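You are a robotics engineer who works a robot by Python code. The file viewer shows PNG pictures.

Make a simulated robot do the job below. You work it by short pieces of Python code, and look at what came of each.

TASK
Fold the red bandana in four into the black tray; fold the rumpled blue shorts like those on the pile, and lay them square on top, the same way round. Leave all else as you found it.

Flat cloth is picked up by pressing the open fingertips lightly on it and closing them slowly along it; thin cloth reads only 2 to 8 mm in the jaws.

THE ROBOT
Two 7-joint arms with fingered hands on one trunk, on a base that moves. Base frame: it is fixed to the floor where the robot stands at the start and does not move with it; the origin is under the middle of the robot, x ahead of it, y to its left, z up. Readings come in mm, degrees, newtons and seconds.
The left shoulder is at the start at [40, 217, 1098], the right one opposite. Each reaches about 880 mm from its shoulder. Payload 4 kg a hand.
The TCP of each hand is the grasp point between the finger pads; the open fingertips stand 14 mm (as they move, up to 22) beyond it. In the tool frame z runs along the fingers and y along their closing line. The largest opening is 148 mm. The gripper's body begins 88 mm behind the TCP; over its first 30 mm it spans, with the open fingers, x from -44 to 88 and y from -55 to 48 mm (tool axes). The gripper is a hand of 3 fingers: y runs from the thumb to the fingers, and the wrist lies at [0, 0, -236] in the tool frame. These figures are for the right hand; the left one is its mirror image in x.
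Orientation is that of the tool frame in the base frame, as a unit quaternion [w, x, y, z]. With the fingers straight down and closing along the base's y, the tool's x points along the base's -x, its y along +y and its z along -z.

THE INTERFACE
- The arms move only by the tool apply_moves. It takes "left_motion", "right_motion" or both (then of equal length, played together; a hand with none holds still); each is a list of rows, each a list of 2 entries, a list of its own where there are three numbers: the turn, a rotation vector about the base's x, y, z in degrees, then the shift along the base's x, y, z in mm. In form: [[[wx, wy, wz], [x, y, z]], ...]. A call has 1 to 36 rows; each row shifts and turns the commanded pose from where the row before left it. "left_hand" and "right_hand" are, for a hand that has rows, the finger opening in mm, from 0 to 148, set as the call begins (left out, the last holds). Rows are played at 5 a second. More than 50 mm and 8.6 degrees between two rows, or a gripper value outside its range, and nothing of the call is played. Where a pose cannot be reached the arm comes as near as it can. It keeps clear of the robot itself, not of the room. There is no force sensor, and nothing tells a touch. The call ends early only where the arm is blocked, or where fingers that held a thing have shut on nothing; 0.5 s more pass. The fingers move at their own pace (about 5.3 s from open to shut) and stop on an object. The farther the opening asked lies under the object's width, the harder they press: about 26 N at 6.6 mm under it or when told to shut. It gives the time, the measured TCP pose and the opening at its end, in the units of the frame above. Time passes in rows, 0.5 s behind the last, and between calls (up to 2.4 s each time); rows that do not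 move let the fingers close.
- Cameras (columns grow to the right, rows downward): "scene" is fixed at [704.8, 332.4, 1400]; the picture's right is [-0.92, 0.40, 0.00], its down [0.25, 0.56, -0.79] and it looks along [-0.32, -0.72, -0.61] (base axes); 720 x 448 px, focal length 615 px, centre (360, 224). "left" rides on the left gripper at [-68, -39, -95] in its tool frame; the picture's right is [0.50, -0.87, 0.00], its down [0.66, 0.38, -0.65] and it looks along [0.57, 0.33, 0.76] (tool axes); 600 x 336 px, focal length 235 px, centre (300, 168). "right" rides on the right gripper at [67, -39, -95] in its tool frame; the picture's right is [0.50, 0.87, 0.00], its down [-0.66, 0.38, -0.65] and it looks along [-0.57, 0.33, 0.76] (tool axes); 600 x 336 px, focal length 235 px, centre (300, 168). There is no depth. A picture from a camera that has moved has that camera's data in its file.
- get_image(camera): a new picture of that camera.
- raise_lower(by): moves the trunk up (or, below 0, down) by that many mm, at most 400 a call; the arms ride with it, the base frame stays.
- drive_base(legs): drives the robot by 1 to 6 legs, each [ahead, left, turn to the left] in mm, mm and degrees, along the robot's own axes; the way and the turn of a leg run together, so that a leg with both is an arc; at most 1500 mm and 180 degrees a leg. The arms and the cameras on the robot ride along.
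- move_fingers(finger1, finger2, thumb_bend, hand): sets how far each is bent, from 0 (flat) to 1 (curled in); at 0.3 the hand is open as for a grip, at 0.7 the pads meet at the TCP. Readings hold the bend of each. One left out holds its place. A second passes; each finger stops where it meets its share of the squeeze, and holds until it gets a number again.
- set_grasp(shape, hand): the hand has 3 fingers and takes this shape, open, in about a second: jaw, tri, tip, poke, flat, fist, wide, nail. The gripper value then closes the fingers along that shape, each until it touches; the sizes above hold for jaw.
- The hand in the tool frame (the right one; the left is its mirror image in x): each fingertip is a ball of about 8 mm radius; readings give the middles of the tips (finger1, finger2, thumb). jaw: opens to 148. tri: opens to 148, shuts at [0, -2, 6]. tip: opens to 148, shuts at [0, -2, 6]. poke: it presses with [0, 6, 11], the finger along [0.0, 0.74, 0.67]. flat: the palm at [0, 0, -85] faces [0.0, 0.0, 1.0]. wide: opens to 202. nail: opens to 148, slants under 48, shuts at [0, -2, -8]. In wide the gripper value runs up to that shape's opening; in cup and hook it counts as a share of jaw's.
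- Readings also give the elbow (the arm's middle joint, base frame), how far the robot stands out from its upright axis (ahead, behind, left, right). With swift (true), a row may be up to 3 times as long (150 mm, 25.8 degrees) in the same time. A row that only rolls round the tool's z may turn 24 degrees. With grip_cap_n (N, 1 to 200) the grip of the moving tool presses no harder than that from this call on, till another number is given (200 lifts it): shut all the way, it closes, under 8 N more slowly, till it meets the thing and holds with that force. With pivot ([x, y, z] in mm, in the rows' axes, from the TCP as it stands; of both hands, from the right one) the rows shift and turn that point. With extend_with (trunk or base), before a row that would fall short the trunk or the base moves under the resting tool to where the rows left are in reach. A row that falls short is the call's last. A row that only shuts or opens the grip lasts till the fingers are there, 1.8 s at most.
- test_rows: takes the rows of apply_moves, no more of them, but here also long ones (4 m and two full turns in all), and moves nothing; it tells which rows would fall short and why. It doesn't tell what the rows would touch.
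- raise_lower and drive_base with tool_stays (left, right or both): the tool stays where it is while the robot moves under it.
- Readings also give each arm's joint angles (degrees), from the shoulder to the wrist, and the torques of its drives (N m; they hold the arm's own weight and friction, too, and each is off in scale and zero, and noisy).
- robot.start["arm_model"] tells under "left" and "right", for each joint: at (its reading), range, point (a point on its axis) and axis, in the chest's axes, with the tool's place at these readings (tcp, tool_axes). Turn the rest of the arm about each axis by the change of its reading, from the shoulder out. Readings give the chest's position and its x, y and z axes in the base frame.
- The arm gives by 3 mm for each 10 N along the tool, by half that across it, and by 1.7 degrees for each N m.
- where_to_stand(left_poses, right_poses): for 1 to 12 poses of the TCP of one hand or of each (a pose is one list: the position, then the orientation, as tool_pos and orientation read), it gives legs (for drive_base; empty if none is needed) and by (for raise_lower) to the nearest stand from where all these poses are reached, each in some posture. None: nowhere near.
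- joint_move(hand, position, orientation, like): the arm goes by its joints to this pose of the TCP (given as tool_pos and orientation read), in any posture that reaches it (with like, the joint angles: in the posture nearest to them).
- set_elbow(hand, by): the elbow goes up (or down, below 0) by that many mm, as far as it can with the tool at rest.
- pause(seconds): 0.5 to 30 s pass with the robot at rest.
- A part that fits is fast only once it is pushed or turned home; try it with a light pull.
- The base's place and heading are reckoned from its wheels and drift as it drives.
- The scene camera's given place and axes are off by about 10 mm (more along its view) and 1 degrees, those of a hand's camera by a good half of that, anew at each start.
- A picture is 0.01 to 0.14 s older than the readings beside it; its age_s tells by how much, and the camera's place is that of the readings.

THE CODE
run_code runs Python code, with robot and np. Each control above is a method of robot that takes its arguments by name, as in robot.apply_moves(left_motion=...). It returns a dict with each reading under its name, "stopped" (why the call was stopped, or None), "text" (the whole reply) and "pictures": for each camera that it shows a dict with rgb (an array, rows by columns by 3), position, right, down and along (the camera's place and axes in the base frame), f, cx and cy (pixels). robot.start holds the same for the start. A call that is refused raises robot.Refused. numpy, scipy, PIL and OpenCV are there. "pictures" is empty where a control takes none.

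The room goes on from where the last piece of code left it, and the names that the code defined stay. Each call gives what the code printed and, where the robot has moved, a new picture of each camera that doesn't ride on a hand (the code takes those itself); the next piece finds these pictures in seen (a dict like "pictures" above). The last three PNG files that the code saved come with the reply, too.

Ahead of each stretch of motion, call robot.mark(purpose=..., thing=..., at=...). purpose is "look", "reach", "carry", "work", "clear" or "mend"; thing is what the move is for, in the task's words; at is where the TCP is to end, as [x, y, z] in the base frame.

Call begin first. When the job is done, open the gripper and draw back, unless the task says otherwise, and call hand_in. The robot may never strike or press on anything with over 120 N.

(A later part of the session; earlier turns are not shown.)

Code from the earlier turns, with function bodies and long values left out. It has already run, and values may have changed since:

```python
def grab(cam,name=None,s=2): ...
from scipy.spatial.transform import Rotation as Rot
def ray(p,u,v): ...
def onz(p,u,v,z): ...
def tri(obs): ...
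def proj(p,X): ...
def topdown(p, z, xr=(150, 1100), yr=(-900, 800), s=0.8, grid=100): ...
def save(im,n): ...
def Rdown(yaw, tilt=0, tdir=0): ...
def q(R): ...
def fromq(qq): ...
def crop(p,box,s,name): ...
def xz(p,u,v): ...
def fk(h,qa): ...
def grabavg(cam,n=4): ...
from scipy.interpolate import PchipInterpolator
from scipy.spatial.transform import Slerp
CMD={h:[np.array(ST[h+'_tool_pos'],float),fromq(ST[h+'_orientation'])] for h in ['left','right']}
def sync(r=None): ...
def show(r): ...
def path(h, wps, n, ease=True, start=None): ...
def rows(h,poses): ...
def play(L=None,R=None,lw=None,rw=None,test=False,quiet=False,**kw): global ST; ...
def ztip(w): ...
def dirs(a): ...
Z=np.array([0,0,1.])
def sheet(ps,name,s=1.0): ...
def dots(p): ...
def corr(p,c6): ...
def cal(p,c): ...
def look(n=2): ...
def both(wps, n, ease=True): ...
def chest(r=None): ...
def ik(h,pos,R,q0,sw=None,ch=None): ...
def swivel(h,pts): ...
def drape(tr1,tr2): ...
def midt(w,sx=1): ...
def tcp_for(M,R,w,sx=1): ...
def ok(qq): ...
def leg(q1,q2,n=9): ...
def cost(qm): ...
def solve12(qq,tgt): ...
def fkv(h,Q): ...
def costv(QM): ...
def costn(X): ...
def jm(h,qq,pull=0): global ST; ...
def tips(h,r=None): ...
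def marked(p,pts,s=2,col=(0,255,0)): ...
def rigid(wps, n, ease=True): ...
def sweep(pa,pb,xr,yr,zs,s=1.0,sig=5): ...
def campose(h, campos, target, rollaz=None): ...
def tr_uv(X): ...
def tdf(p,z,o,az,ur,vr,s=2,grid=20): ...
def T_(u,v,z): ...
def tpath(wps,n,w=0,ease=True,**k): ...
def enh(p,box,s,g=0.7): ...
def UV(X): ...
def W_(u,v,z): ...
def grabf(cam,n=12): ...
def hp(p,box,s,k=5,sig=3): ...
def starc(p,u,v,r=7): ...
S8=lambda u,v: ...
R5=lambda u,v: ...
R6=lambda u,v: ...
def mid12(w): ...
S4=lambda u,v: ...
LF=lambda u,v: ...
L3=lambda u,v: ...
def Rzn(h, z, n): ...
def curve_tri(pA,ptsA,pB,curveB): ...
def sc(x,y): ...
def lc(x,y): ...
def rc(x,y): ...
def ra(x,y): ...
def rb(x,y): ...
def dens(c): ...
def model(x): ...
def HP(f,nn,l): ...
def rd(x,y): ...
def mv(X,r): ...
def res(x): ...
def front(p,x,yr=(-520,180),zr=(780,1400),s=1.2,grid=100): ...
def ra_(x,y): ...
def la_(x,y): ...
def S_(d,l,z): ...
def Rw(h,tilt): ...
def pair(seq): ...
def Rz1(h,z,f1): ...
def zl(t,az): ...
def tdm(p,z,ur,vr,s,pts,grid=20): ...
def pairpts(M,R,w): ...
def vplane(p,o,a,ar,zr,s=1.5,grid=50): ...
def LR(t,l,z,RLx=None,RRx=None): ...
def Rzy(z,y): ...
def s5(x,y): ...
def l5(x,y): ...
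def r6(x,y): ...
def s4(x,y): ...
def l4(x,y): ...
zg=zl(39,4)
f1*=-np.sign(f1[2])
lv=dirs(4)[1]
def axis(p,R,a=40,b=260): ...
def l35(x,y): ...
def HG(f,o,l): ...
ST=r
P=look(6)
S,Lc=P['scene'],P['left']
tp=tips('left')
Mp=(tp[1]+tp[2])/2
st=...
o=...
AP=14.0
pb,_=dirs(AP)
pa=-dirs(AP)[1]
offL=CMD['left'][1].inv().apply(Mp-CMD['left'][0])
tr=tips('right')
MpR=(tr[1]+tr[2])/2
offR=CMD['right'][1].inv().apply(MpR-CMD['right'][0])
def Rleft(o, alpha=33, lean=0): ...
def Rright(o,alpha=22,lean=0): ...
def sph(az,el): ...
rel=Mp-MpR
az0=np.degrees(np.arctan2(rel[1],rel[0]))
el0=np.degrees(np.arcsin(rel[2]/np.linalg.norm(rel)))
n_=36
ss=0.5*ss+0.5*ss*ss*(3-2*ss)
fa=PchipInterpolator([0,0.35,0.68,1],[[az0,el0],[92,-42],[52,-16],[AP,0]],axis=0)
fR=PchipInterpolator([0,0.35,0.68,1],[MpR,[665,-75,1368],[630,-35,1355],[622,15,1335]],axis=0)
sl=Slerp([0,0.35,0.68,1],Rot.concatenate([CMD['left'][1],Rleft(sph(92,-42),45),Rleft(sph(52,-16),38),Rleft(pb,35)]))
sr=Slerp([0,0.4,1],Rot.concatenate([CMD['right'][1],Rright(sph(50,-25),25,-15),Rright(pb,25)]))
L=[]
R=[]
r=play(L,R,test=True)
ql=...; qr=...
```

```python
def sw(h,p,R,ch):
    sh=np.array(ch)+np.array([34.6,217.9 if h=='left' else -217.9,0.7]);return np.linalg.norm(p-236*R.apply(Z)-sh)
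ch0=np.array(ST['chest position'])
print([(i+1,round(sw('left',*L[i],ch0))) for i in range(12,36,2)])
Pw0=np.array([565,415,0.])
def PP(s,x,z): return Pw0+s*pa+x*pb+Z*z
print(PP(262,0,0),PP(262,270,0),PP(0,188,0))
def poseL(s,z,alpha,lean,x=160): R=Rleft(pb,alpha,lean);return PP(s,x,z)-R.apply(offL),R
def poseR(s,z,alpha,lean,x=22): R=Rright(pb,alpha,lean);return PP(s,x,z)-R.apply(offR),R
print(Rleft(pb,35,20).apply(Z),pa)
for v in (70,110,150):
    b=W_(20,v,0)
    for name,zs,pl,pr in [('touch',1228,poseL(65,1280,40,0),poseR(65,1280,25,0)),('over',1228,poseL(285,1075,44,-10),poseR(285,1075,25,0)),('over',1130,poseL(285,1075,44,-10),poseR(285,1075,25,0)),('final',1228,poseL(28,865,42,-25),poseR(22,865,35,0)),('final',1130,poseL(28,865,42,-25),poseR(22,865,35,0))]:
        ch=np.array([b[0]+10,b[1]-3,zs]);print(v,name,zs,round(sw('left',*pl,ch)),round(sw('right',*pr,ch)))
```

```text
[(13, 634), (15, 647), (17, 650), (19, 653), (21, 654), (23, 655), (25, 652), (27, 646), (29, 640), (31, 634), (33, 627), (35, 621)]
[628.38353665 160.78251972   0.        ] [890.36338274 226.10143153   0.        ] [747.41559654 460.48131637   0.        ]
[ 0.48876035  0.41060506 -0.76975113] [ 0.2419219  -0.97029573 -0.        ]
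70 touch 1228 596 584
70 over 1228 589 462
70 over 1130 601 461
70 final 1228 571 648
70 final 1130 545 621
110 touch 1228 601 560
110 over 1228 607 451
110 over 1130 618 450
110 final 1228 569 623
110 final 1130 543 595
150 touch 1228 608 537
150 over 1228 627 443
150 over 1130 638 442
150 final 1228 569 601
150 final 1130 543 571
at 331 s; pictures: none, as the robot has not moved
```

```python
ts=[0,0.44,0.73,1]
ss=np.arange(1,n_+1)/n_;ss=0.65*ss+0.35*ss*ss*(3-2*ss)
fa=PchipInterpolator(ts,[[az0,el0],[92,-42],[52,-16],[AP,0]],axis=0)
fR=PchipInterpolator(ts,[MpR,[625,-65,1362],[598,-20,1345],[612,25,1330]],axis=0)
sl=Slerp(ts,Rot.concatenate([CMD['left'][1],Rleft(sph(92,-42),45),Rleft(sph(52,-16),42),Rleft(pb,39)]))
sr=Slerp([0,0.45,1],Rot.concatenate([CMD['right'][1],Rright(sph(50,-25),25,-15),Rright(pb,24)]))
L=[];R=[]
for x in ss:
    m=fR(x);Rr=sr(x);Rl=sl(x);R.append((m-Rr.apply(offR),Rr));L.append((m+137*sph(*fa(x))-Rl.apply(offL),Rl))
r=play(L,R,test=True)
print([(i+1,round(sw('left',*L[i],ch0))) for i in range(12,36,2)])
ql=np.array(ST['left_joint angles']);qr=np.array(ST['right_joint angles'])
for i in range(n_):
    ql,e=ik('left',*L[i],ql);qr,e2=ik('right',*R[i],qr)
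    if i%5==0 or i==n_-1: print(i,np.linalg.norm(axis(*L[i])[:,None]-axis(*R[i])[None],axis=2).min().round(),ql.round(),qr.round(),round(e,1),round(e2,1))
```

```text
left_motion 36 max step 10.0 7.3
right_motion 36 max step 7.9 2.9
every row is in reach
left fingertips at the last pose, as now bent (base frame): [[772.0, 60.0, 1350.0], [744.0, 66.0, 1330.0], [749.0, 49.0, 1332.0]]
right fingertips at the last pose, as now bent (base frame): [[609.0, 21.0, 1320.0], [608.0, 33.0, 1330.0], [615.0, 16.0, 1332.0]]
[(13, 565), (15, 590), (17, 606), (19, 608), (21, 609), (23, 610), (25, 611), (27, 608), (29, 604), (31, 599), (33, 596), (35, 592)]
0 128.0 [ 113.   20.  -89.   89. -137.  106.   95.] [ 127.    4. -102.   51.  -96.   81.   11.] 0.0 0.0
5 124.0 [ 116.   25.  -88.   88. -123.  106.   65.] [ 129.    9. -100.   63.  -95.   80.   22.] 0.0 0.0
10 122.0 [ 121.   25.  -94.   77. -110.  114.   21.] [130.  13. -98.  72. -94.  80.  33.] 0.0 0.0
15 124.0 [ 126.   15. -111.   53. -106.  131.  -39.] [130.  15. -95.  78. -93.  79.  43.] 0.0 0.0
20 127.0 [ 130.   11. -119.   50. -110.  128.  -66.] [ 132.   16.  -95.   92. -105.   72.   74.] 0.0 0.0
25 130.0 [ 130.    9. -120.   50. -113.  118.  -81.] [ 133.   12.  -97.  100. -121.   72.  102.] 0.0 0.0
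30 134.0 [ 130.   13. -115.   55. -114.  105.  -88.] [ 133.    6.  -99.  101. -133.   78.  122.] 0.0 0.0
35 134.0 [ 128.   16. -110.   59. -114.   95.  -94.] [ 133.    0. -101.   99. -141.   83.  133.] 0.0 0.0
at 331 s; pictures: scene
```

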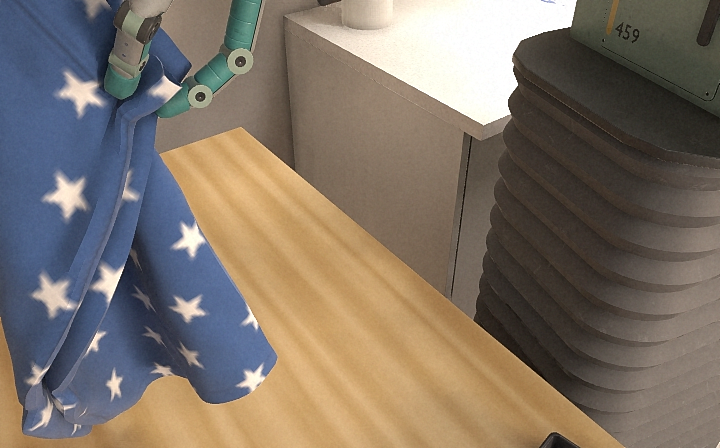

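```python
fR=PchipInterpolator(ts,[MpR,[622,-70,1362],[594,-45,1345],[606,-35,1330]],axis=0)
L=[];R=[]
for x in ss:
    m=fR(x);Rr=sr(x);Rl=sl(x);R.append((m-Rr.apply(offR),Rr));L.append((m+137*sph(*fa(x))-Rl.apply(offL),Rl))
r=play(L,R,test=True)
if 'every row is in reach' in r['text']:
    robot.mark(purpose='carry',thing='blue shorts, folded leg on leg',at=[float(x) for x in L[-1][0]])
    r=play(L,R)
    P=look(5)
    sheet([P['left'],P['right']],'a0',1.5)
```

```text
left_motion 36 max step 9.7 7.3
right_motion 36 max step 8.1 2.9
every row is in reach
left fingertips at the last pose, as now bent (base frame): [[767.0, 0.0, 1350.0], [738.0, 6.0, 1330.0], [744.0, -11.0, 1332.0]]
right fingertips at the last pose, as now bent (base frame): [[603.0, -39.0, 1320.0], [602.0, -27.0, 1330.0], [609.0, -44.0, 1332.0]]
t 338.3 stopped None base [50.5, -114.5, -0.0] chest [60.6, -117.3, 1228.2]
left [742.7, -6.2, 1336.3] err [ 1.3  0.1 -0.1] rot [-0.3 -0.2  0. ] w 15.8 [0.59, 0.67, 0.69] tips [[-24.2, 14.9, 6.9], [11.7, 9.0, 4.8], [0.2, -5.5, 3.9]]
   q [129.4, 9.5, -110.7, 57.8, -112.6, 95.1, -89.8] tau [19.36, 0.63, 4.22, -4.12, -0.83, -0.75, 0.05] elb [383.0, 132.0, 1452.0]
right [600.4, -40.6, 1331.3] err [-0.1 -1.3  0.2] rot [0.2 0.3 0.3] w 0.0 [0.69, 0.69, 0.7] tips [[7.9, 5.2, 6.9], [-5.8, 10.4, 4.8], [-0.4, -6.9, 7.1]]
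   q [135.8, 9.6, -103.0, 109.3, -140.5, 81.7, 135.4] tau [10.65, 1.59, 3.81, -3.85, -1.12, -0.09, 0.07] elb [354.0, -367.0, 1486.0]
at 343 s; pictures: scene, a0.png
```

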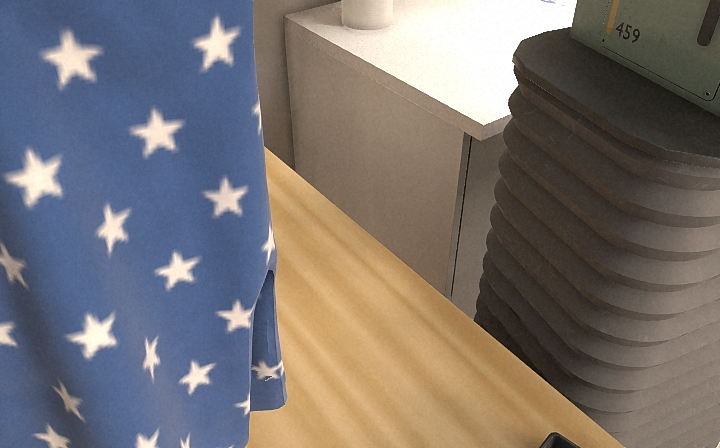

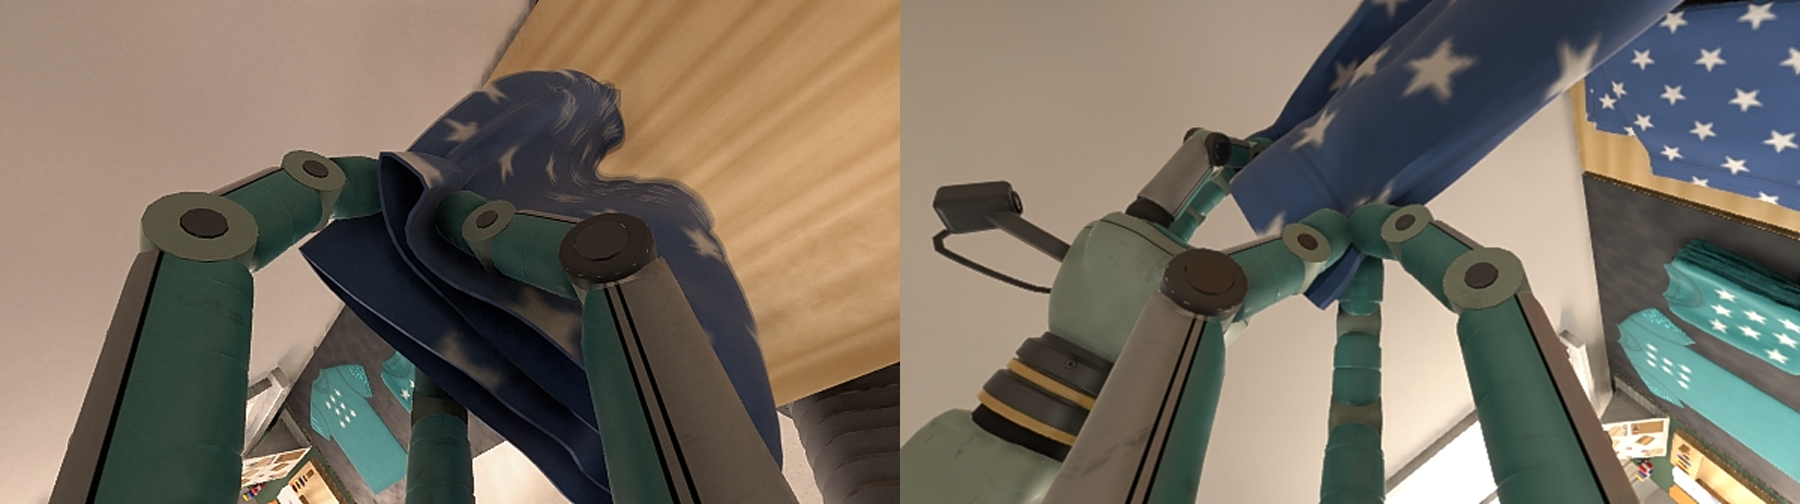

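```python
P=look(6)
def pinch(h): return np.array(ST[h+'_tool_pos'])+fromq(ST[h+'_orientation']).apply(offL if h=='left' else offR)
o=pinch('right')
save(np.hstack([tdf(P['left'],885,o,AP,(-120,380),(-200,200),1.8,50),tdf(P['left'],1335,o,AP,(-40,210),(-100,100),3.6,20)]),'a1')
save(vplane(P['scene'],o,pb,(-60,320),(840,1300),1.8),'a2')
save(np.hstack([enh(P['left'],(180,20,540,336),2.6,0.6),enh(P['right'],(150,0,510,316),2.6,0.6)]),'a3')
```

```text
at 344 s; pictures: a1.png, a2.png, a3.png
```

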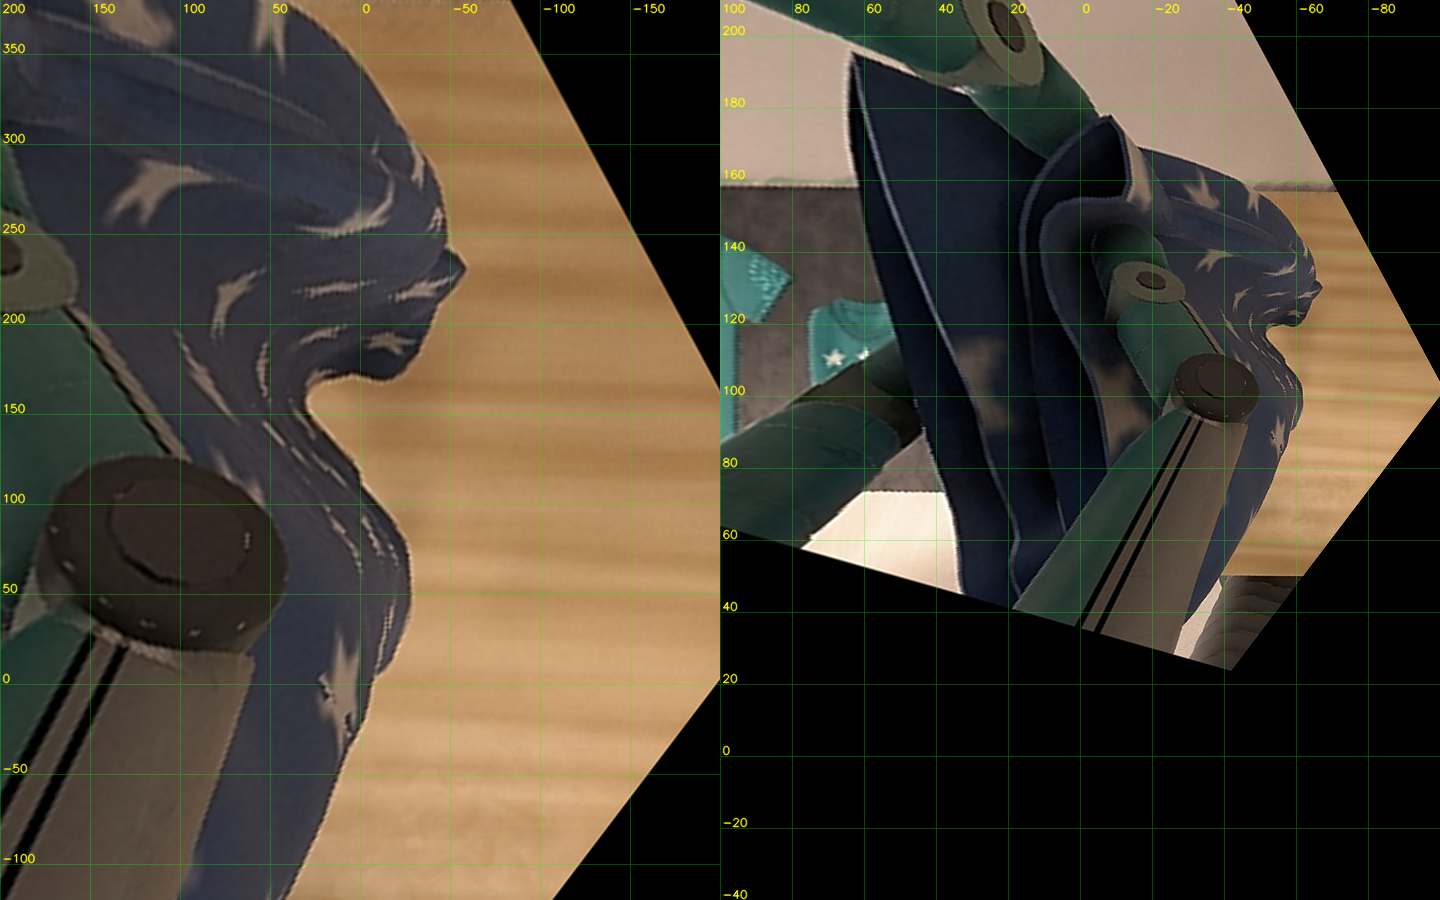

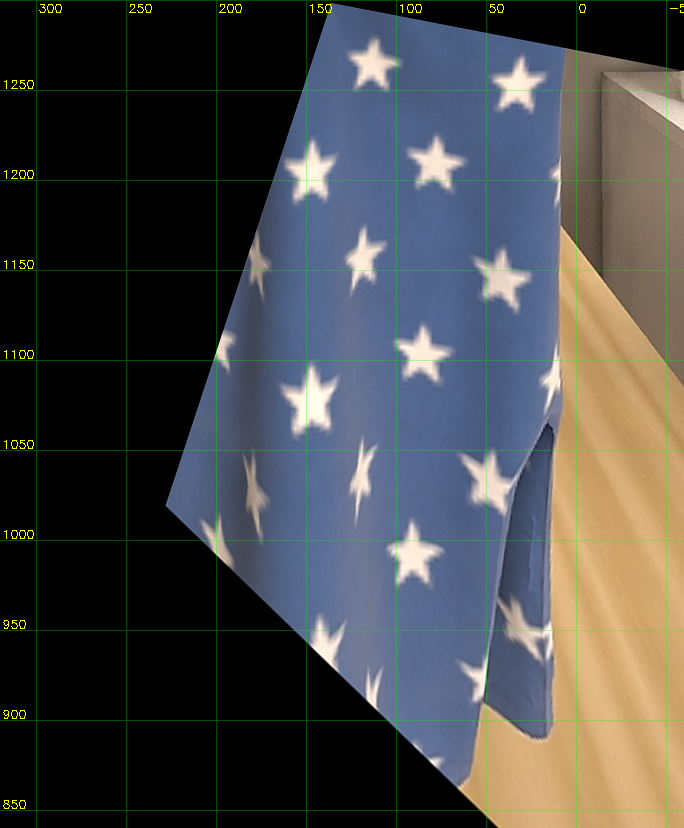

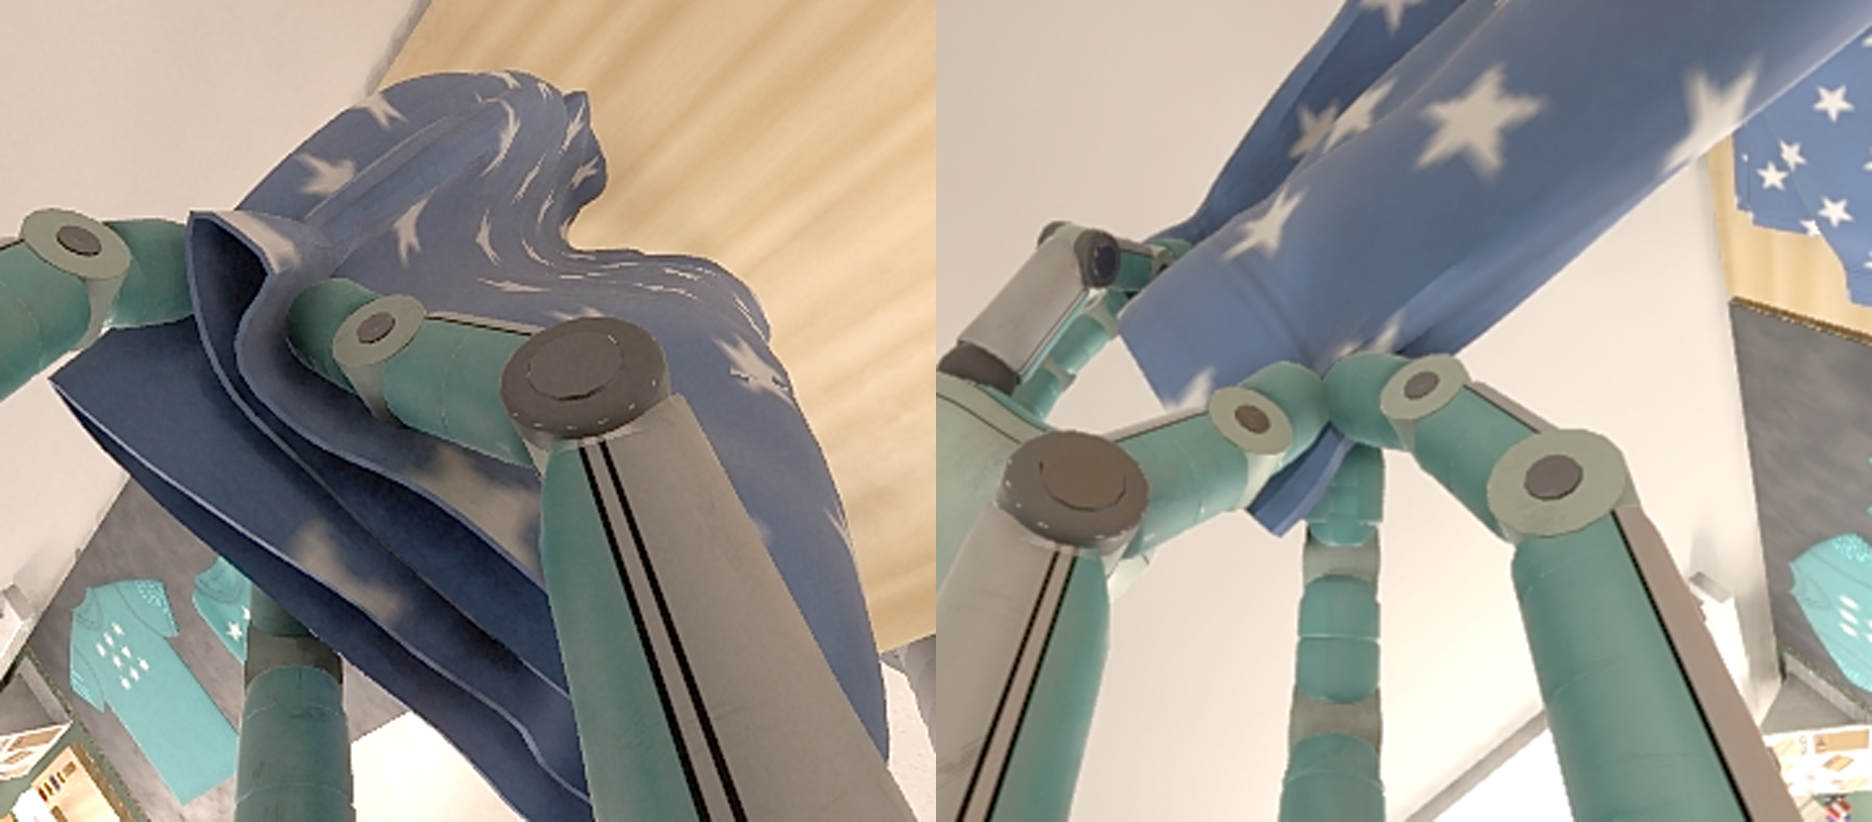

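```python
mR=CMD['right'][0]+CMD['right'][1].apply(offR)
o_=sph(AP,-7)
RLn=Rleft(o_,42);RRn=Rright(o_,20)
L=path('left',[(1,mR+147*o_-RLn.apply(offL),RLn)],6);R=path('right',[(1,mR-RRn.apply(offR),RRn)],6)
robot.mark(purpose='work',thing='blue shorts: draw the folded waist taut',at=[float(x) for x in L[-1][0]])
r=play(L,R)
P=look(4)
o=pinch('right');print(np.linalg.norm(pinch('left')-o))
save(np.hstack([tdf(P['left'],885,o,AP,(-120,380),(-200,200),1.6,50),vplane(P['scene'],o,pb,(-60,320),(800,1300),1.6)]),'a1')
save(np.hstack([enh(P['left'],(180,20,540,336),2.6,0.6),enh(P['right'],(150,0,510,316),2.6,0.6)]),'a3')
```

```text
t 346.1 stopped None base [50.5, -114.5, -0.0] chest [60.6, -117.3, 1228.2]
left [750.5, -5.1, 1319.1] err [ 0.1 -1.1  0.7] rot [-0.2  0.   0.1] w 15.8 [0.59, 0.67, 0.69] tips [[-24.2, 14.9, 6.9], [11.7, 9.0, 4.8], [0.2, -5.5, 3.9]]
   q [127.0, 7.6, -111.1, 51.2, -110.1, 96.9, -95.2] tau [19.36, 0.72, 2.89, -5.07, -1.16, -1.13, -0.01] elb [393.0, 119.0, 1440.0]
right [601.9, -39.8, 1331.4] err [ 1.3 -0.5 -0. ] rot [ 0.1 -0.   0.3] w 0.0 [0.69, 0.69, 0.7] tips [[7.9, 5.2, 6.9], [-5.8, 10.4, 4.8], [-0.4, -6.9, 7.1]]
   q [135.7, 9.5, -102.2, 106.8, -136.3, 81.1, 131.7] tau [11.58, 1.35, 4.81, -3.58, -0.73, -0.16, 0.02] elb [354.0, -365.0, 1486.0]
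145.55036537722034
at 347 s; pictures: scene, a1.png, a3.png
```

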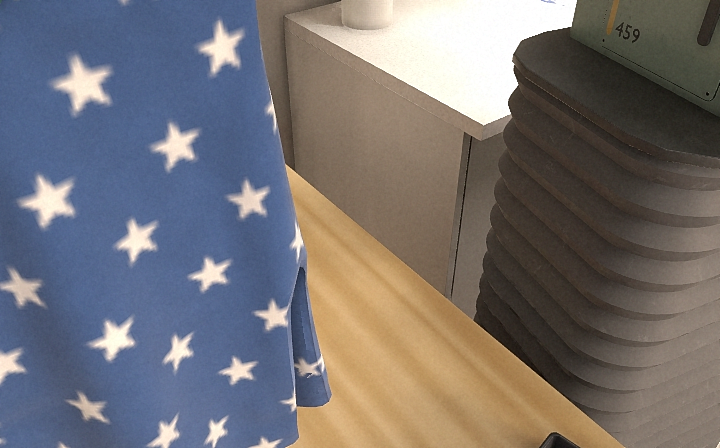

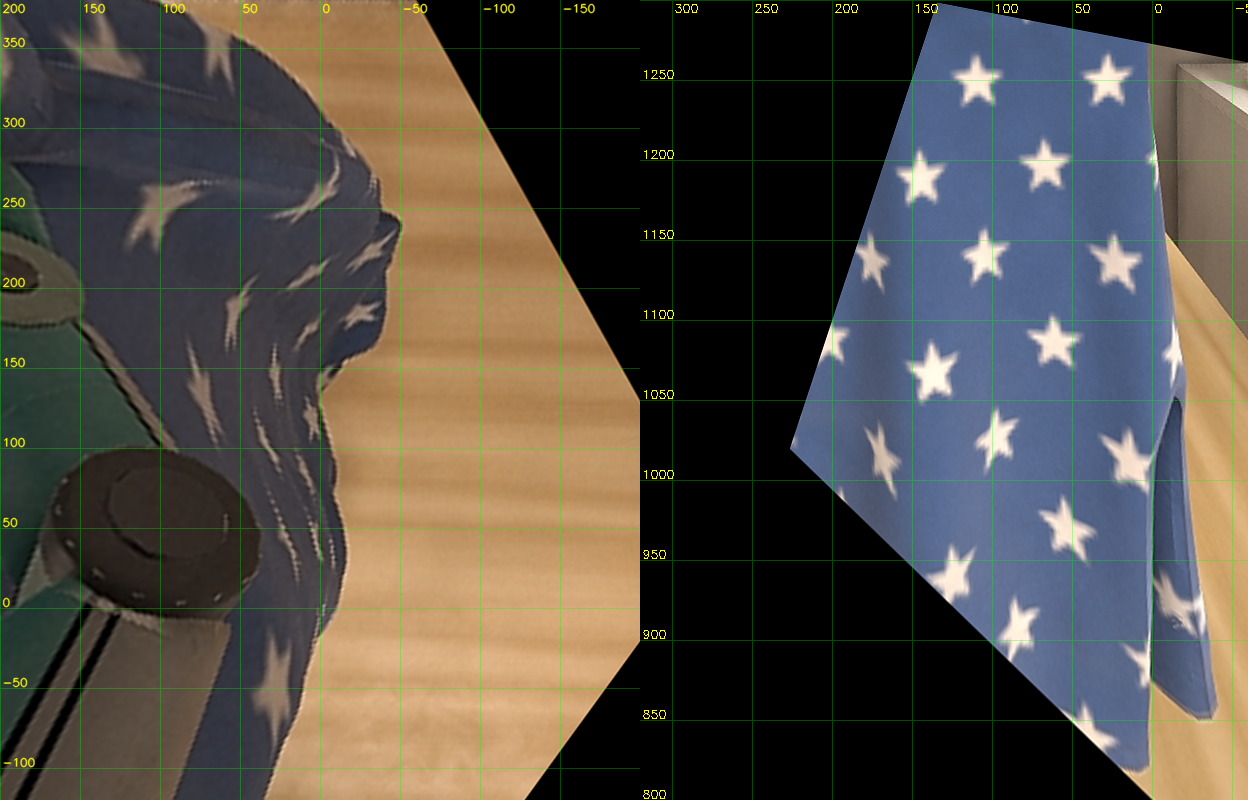

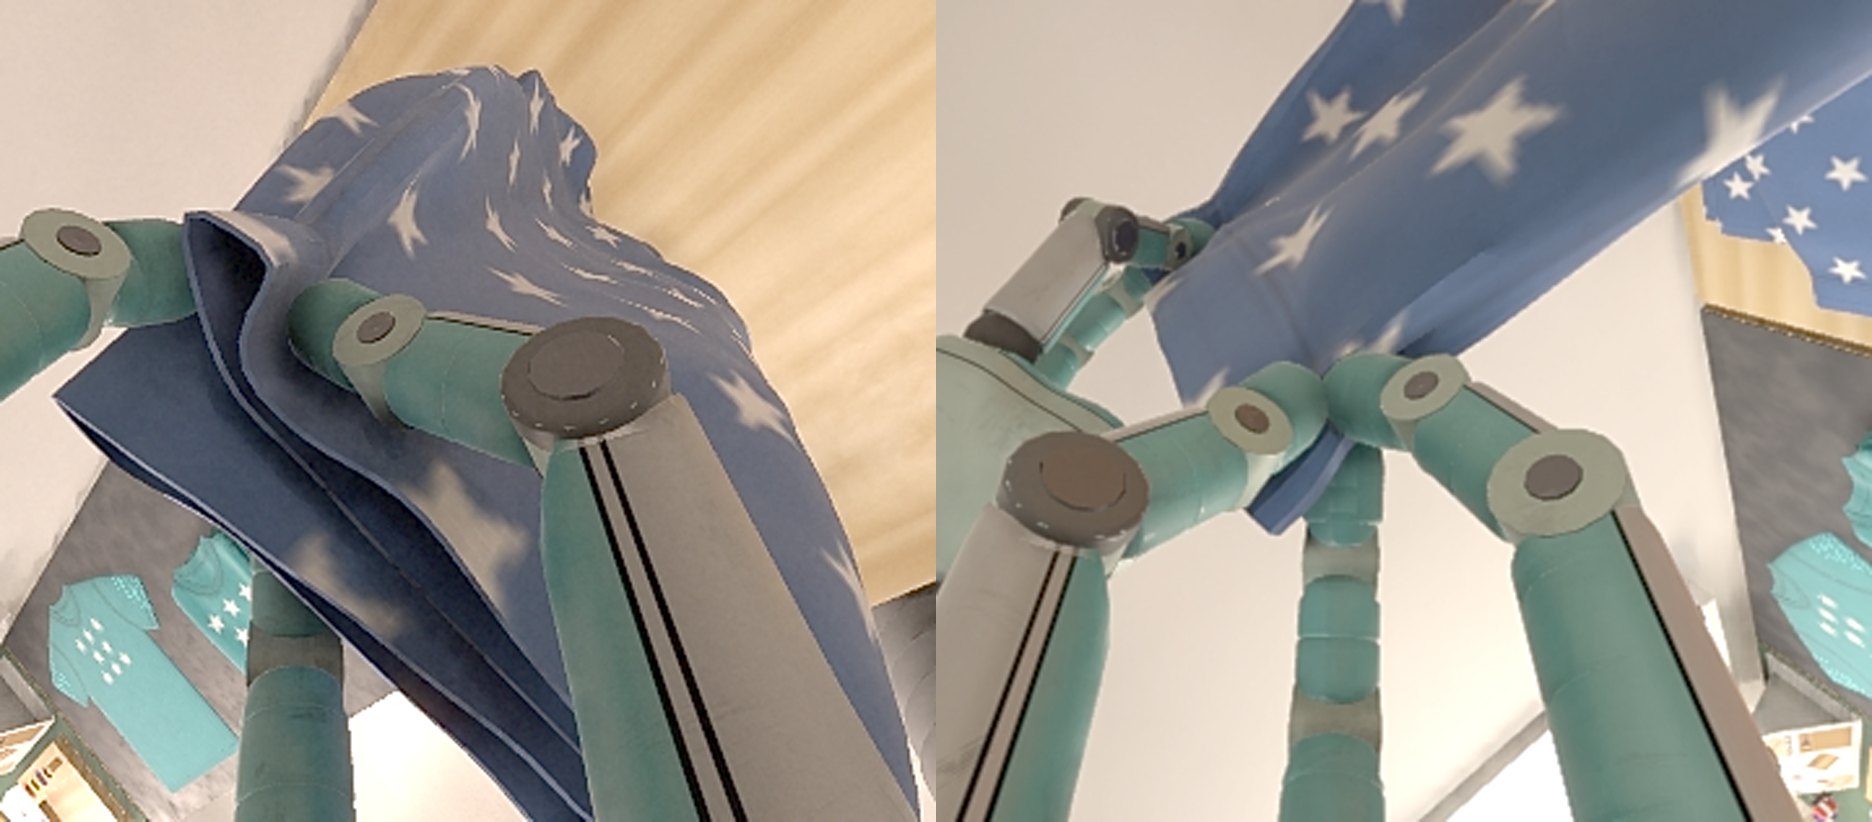

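```python
def onsphere(p,u,v,c,rad):
    o_,d=ray(p,u,v);b_=d@(o_-c);t=-b_+np.sqrt(b_*b_-((o_-c)@(o_-c)-rad*rad));return o_+t*d
def rel_(x,o): d=x-o;return np.round([d@pa,d@pb,x[2]])
o=pinch('right');ol=pinch('left')
for nm,uv in (('outer leg inner hem',(329,404)),('inner leg inner hem',(297,444)),('crotch',(302,267))):
    print(nm,[rel_(onsphere(P['scene'],*uv,o,r_),o) for r_ in ((436,446) if nm!='crotch' else (252,260))])
def l26(x,y): return 180+x/2.6,20+y/2.6
for uv in ((533,72),(565,120),(595,160),(592,210),(610,225),(660,250),(730,300)):
    print(uv,[rel_(onz(P['left'],*l26(*uv),z),o) for z in (860,875,890)])
save(enh(P['left'],(330,30,480,170),7,0.6),'a1')
```

```text
outer leg inner hem [array([-30., -18., 895.]), array([-24., -22., 885.])]
inner leg inner hem [array([-49.,  30., 898.]), array([-43.,  27., 887.])]
crotch [array([ -28.,   -0., 1080.]), array([ -19.,   -5., 1071.])]
(533, 72) [array([ 47., 246., 860.]), array([ 48., 242., 875.]), array([ 48., 239., 890.])]
(565, 120) [array([ 36., 201., 860.]), array([ 37., 199., 875.]), array([ 38., 197., 890.])]
(595, 160) [array([ 28., 163., 860.]), array([ 29., 162., 875.]), array([ 30., 161., 890.])]
(592, 210) [array([ -1., 137., 860.]), array([  1., 137., 875.]), array([  3., 137., 890.])]
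(610, 225) [array([ -1., 119., 860.]), array([  1., 119., 875.]), array([  3., 119., 890.])]
(660, 250) [array([  9.,  78., 860.]), array([ 10.,  79., 875.]), array([ 12.,  80., 890.])]
(730, 300) [array([ 13.,  15., 860.]), array([ 15.,  18., 875.]), array([ 16.,  21., 890.])]
at 347 s; pictures: a1.png
```

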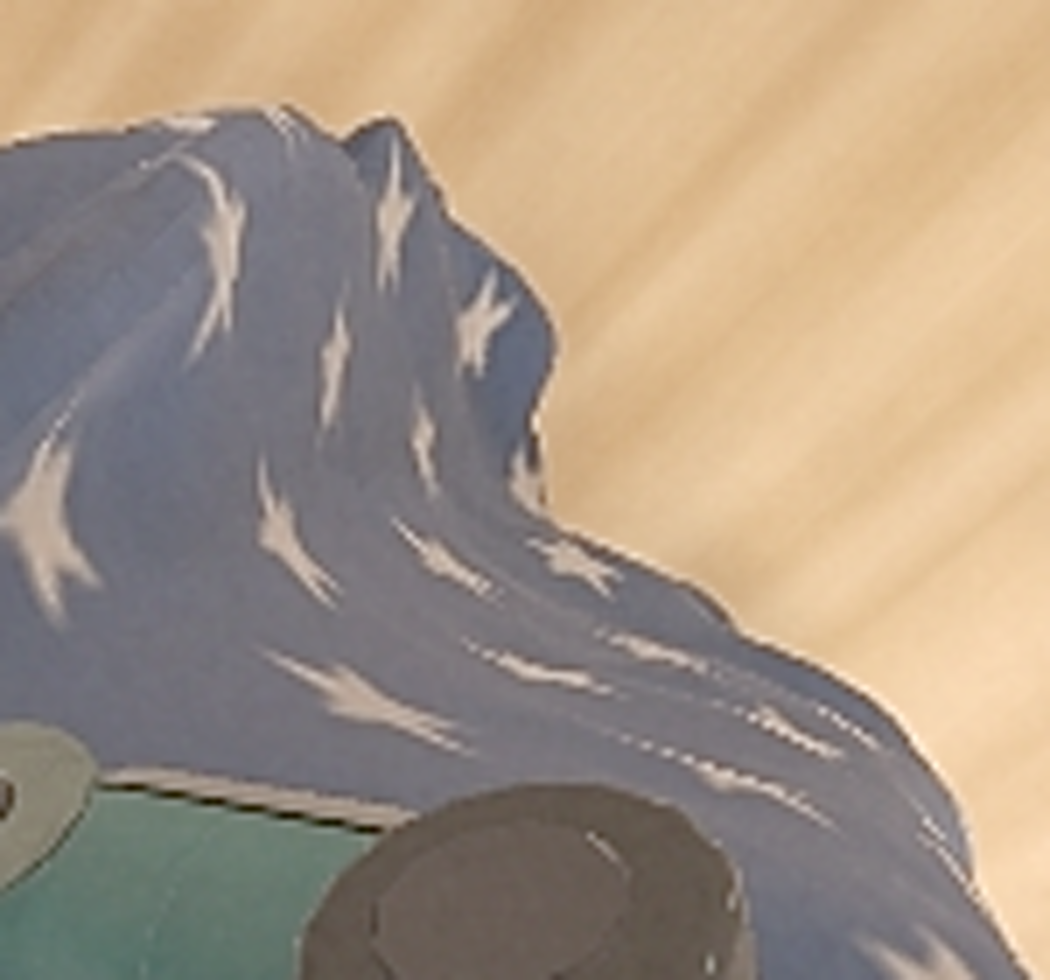

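```python
o_=sph(AP,-5)
RLn=Rleft(o_,42,-45);RRn=Rright(o_,20,-30)
L=path('left',[(1,mR+147*o_-RLn.apply(offL),RLn)],9);R=path('right',[(1,mR-RRn.apply(offR),RRn)],9)
r=play(L,R,test=True)
if 'every row is in reach' in r['text']:
    robot.mark(purpose='carry',thing='blue shorts, folded leg on leg',at=[float(x) for x in L[-1][0]])
    r=play(L,R)
    P=look(4)
    o=pinch('right');print(np.linalg.norm(pinch('left')-o))
    save(np.hstack([tdf(P['left'],885,o,AP,(-120,380),(-200,200),1.6,50),vplane(P['scene'],o,pb,(-60,320),(800,1300),1.6)]),'a1')
    sheet([P['left'],P['right']],'a0',1.5)
```

```text
left_motion 9 max step 1.3 6.4
right_motion 9 max step 0.2 4.2
every row is in reach
left fingertips at the last pose, as now bent (base frame): [[773.0, 18.0, 1333.0], [748.0, 6.0, 1311.0], [753.0, -5.0, 1326.0]]
right fingertips at the last pose, as now bent (base frame): [[604.0, -44.0, 1322.0], [602.0, -29.0, 1325.0], [609.0, -42.0, 1336.0]]
t 349.1 stopped None base [50.5, -114.5, -0.0] chest [60.3, -116.2, 1227.6]
left [749.2, 2.1, 1325.1] err [-0.2  0.2 -0. ] rot [-0.1  0.  -0.1] w 16.0 [0.59, 0.67, 0.69] tips [[-24.2, 14.9, 6.9], [10.2, 8.4, 4.9], [0.2, -5.5, 3.9]]
   q [115.4, 32.8, -88.0, 80.6, -113.6, 69.2, -51.1] tau [18.95, -1.12, 6.41, -3.9, -0.98, -1.23, -0.02] elb [386.0, 271.0, 1368.0]
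right [601.6, -38.5, 1333.0] err [1.1 0.1 0.4] rot [0.2 0.1 0.1] w 0.0 [0.69, 0.69, 0.7] tips [[7.6, 4.2, 6.9], [-7.3, 9.5, 5.4], [-0.4, -6.9, 7.1]]
   q [144.2, 0.5, -112.0, 105.1, -134.9, 83.0, 113.2] tau [10.93, 3.49, 2.92, -4.11, -0.82, 0.13, -0.04] elb [317.0, -310.0, 1518.0]
145.74743719009402
at 350 s; pictures: scene, a1.png, a0.png
```

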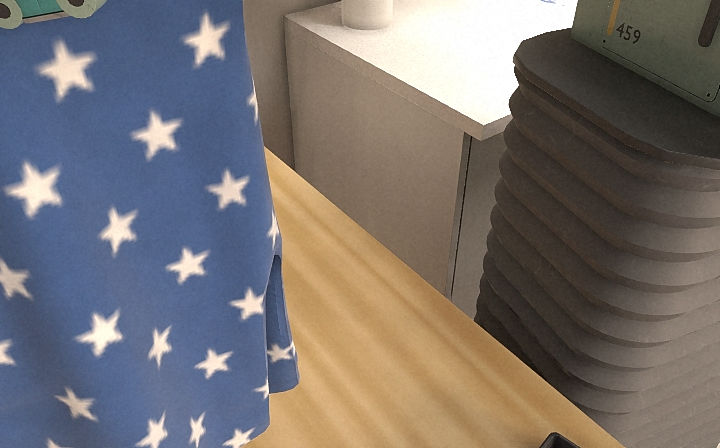

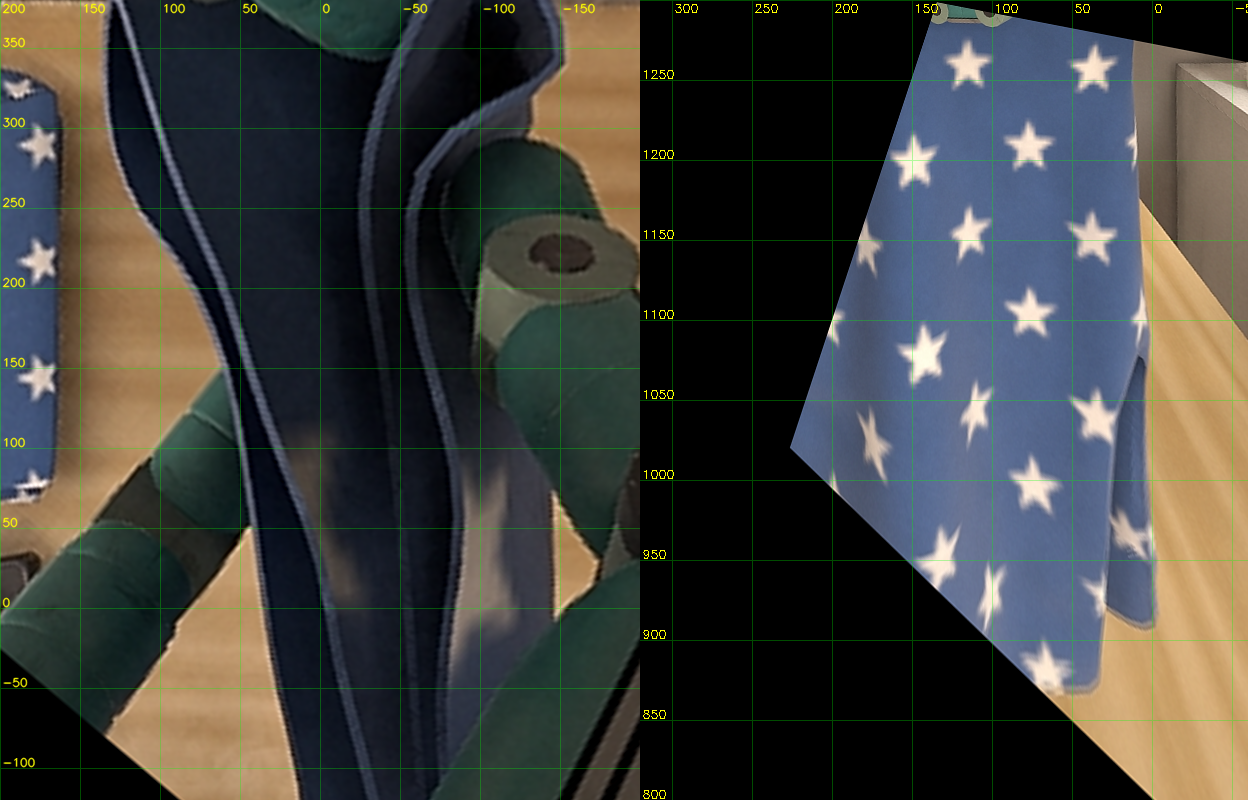

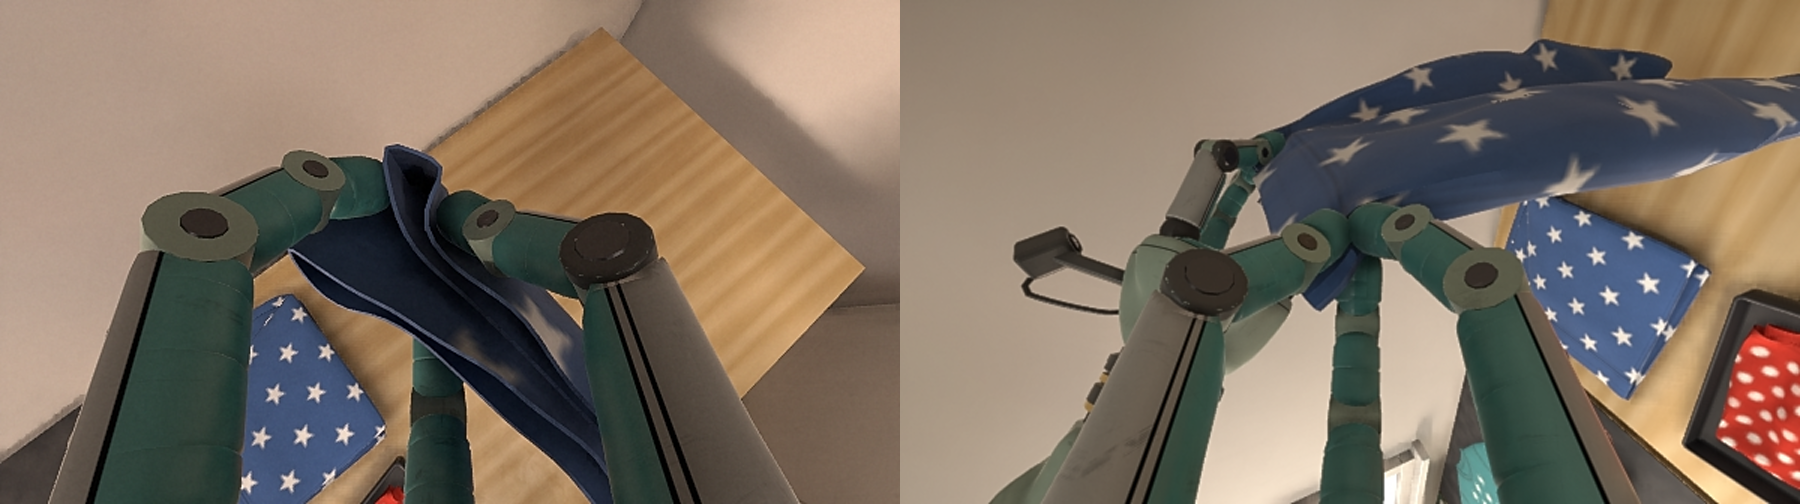

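```python
n_=22;ss=np.arange(1,n_+1)/n_;ss=0.65*ss+0.35*ss*ss*(3-2*ss)
ts=[0,0.5,1]
fa=PchipInterpolator(ts,[[AP,-5,147],[58,-32,141],[100,-63,137]],axis=0)
fR=PchipInterpolator(ts,[mR,[610,-60,1352],[635,-85,1366]],axis=0)
sl=Slerp(ts,Rot.concatenate([CMD['left'][1],Rleft(sph(58,-32),42,-15),Rleft(sph(100,-63),36,0)]))
sr=Slerp([0,1],Rot.concatenate([CMD['right'][1],Rright(sph(42,-28),25,-22)]))
L=[];R=[]
for x in ss:
    m=fR(x);Rr=sr(x);Rl=sl(x);v=fa(x);R.append((m-Rr.apply(offR),Rr));L.append((m+v[2]*sph(*v[:2])-Rl.apply(offL),Rl))
r=play(L,R,test=True)
print([round(np.linalg.norm(axis(*L[i],0)[:,None]-axis(*R[i],0)[None],axis=2).min()) for i in range(0,n_,3)],L[-1][0],L[-1][1].apply(Z))
print(proj(P['scene'],L[-1][0][None])[0])
```

```text
left_motion 22 max step 10.6 5.5
right_motion 22 max step 4.0 2.0
every row is in reach
left fingertips at the last pose, as now bent (base frame): [[625.0, 5.0, 1228.0], [617.0, -25.0, 1243.0], [635.0, -20.0, 1244.0]]
right fingertips at the last pose, as now bent (base frame): [[634.0, -95.0, 1361.0], [628.0, -81.0, 1364.0], [642.0, -89.0, 1370.0]]
[120, 123, 123, 118, 118, 121, 122, 122] [ 627.88735102  -16.59022864 1245.36063106] [ 0.07883462 -0.44709336 -0.89100652]
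[[238.80436306  60.89265965]]
at 350 s; pictures: scene
```

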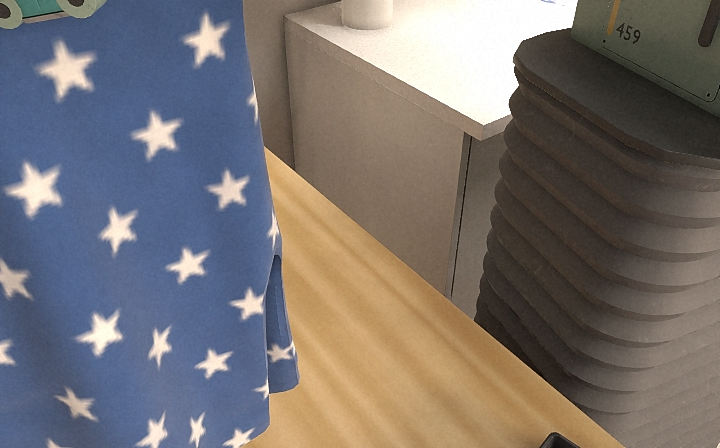

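```python
robot.mark(purpose='mend',thing='blue shorts: bring the two waist corners level in the grip',at=[float(x) for x in L[-1][0]])
r=play(L,R)
P=look(4)
save(np.hstack([enh(P['left'],(150,40,450,336),3,0.55),enh(P['scene'],(120,0,360,222),4,0.6)]),'a0')
```

```text
t 355.1 stopped None base [50.5, -114.5, -0.0] chest [60.9, -117.0, 1227.6]
left [629.2, -16.1, 1246.3] err [1.3 0.5 0.9] rot [ 0.1 -0.3  0.1] w 15.6 [0.59, 0.68, 0.69] tips [[-24.2, 14.9, 6.9], [9.7, 10.7, 5.1], [0.1, -4.7, 3.0]]
   q [113.5, 29.6, -88.0, 71.9, -92.2, 104.1, -5.4] tau [18.29, -1.68, 5.58, -1.78, 0.24, -0.24, 0.06] elb [399.0, 253.0, 1362.0]
right [633.2, -89.4, 1371.0] err [0.1 0.3 0.1] rot [0.2 0.1 0.2] w 0.0 [0.69, 0.69, 0.7] tips [[7.6, 4.6, 6.9], [-7.3, 9.5, 5.4], [-0.2, -5.6, 6.0]]
   q [135.9, 13.4, -101.5, 76.8, -92.9, 80.5, 43.3] tau [13.34, 0.55, 4.23, -4.42, -0.64, -0.66, 0.0] elb [351.0, -390.0, 1484.0]
at 356 s; pictures: scene, a0.png
```

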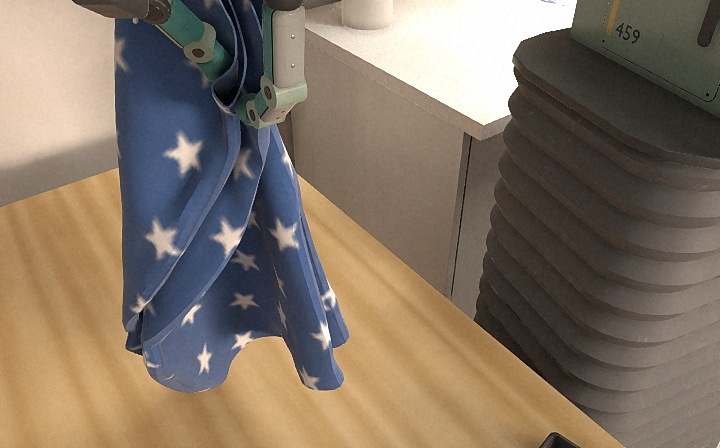

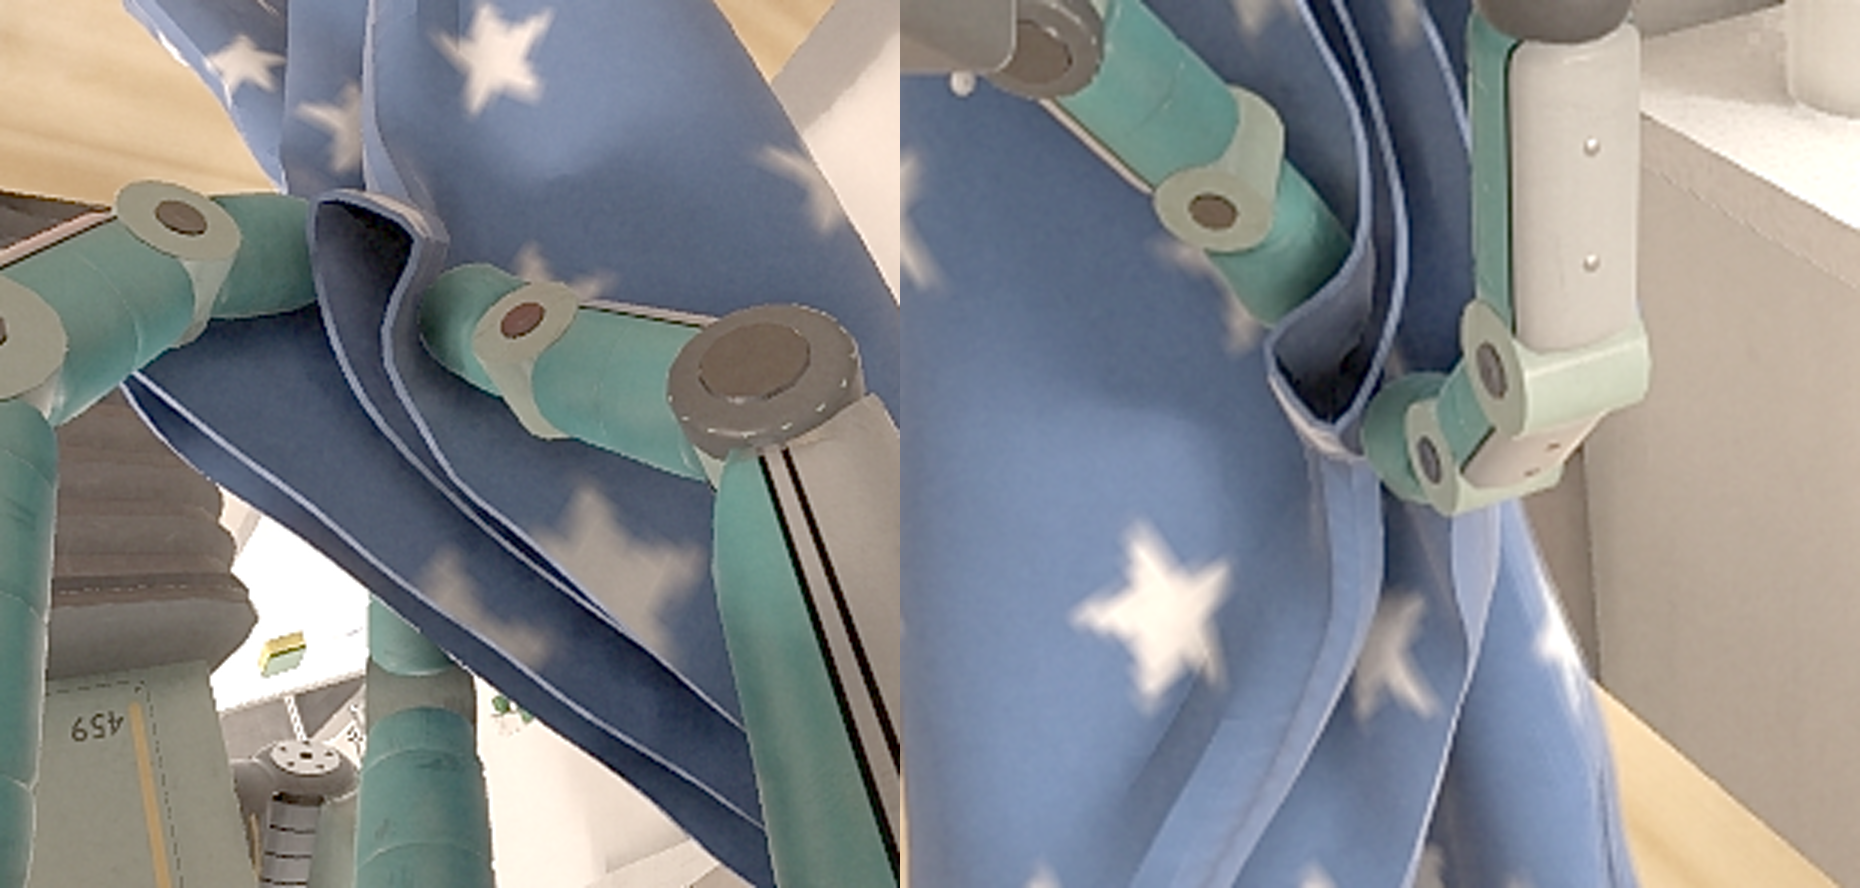

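```python
r=robot.move_fingers(finger1=0.75,hand='left');ST=r;show(r)
P=look(4)
save(np.hstack([enh(P['left'],(150,40,450,336),3,0.55),enh(P['scene'],(120,0,360,222),4,0.6)]),'a0')
```

```text
t 357.5 stopped None base [50.5, -114.5, -0.0] chest [60.8, -116.9, 1227.5]
left [629.1, -16.0, 1246.2] err [1.2 0.6 0.8] rot [ 0.1 -0.2  0. ] w 1.5 [0.68, 0.68, 0.69] tips [[-11.3, 5.6, 5.4], [9.1, 10.0, 4.7], [0.4, -5.9, 4.1]]
   q [113.5, 29.6, -88.0, 71.9, -92.2, 104.1, -5.4] tau [18.86, -2.28, 5.5, -1.89, 0.18, -0.15, 0.02] elb [399.0, 253.0, 1362.0]
right [633.4, -89.4, 1371.0] err [0.3 0.3 0.1] rot [0.2 0.1 0.2] w 0.0 [0.69, 0.69, 0.7] tips [[7.6, 4.6, 6.9], [-7.3, 9.5, 5.4], [-0.2, -5.6, 6.0]]
   q [135.9, 13.4, -101.5, 76.7, -92.9, 80.5, 43.3] tau [13.75, 0.99, 4.38, -4.28, -0.74, -0.74, 0.03] elb [351.0, -390.0, 1484.0]
at 358 s; pictures: scene, a0.png
```

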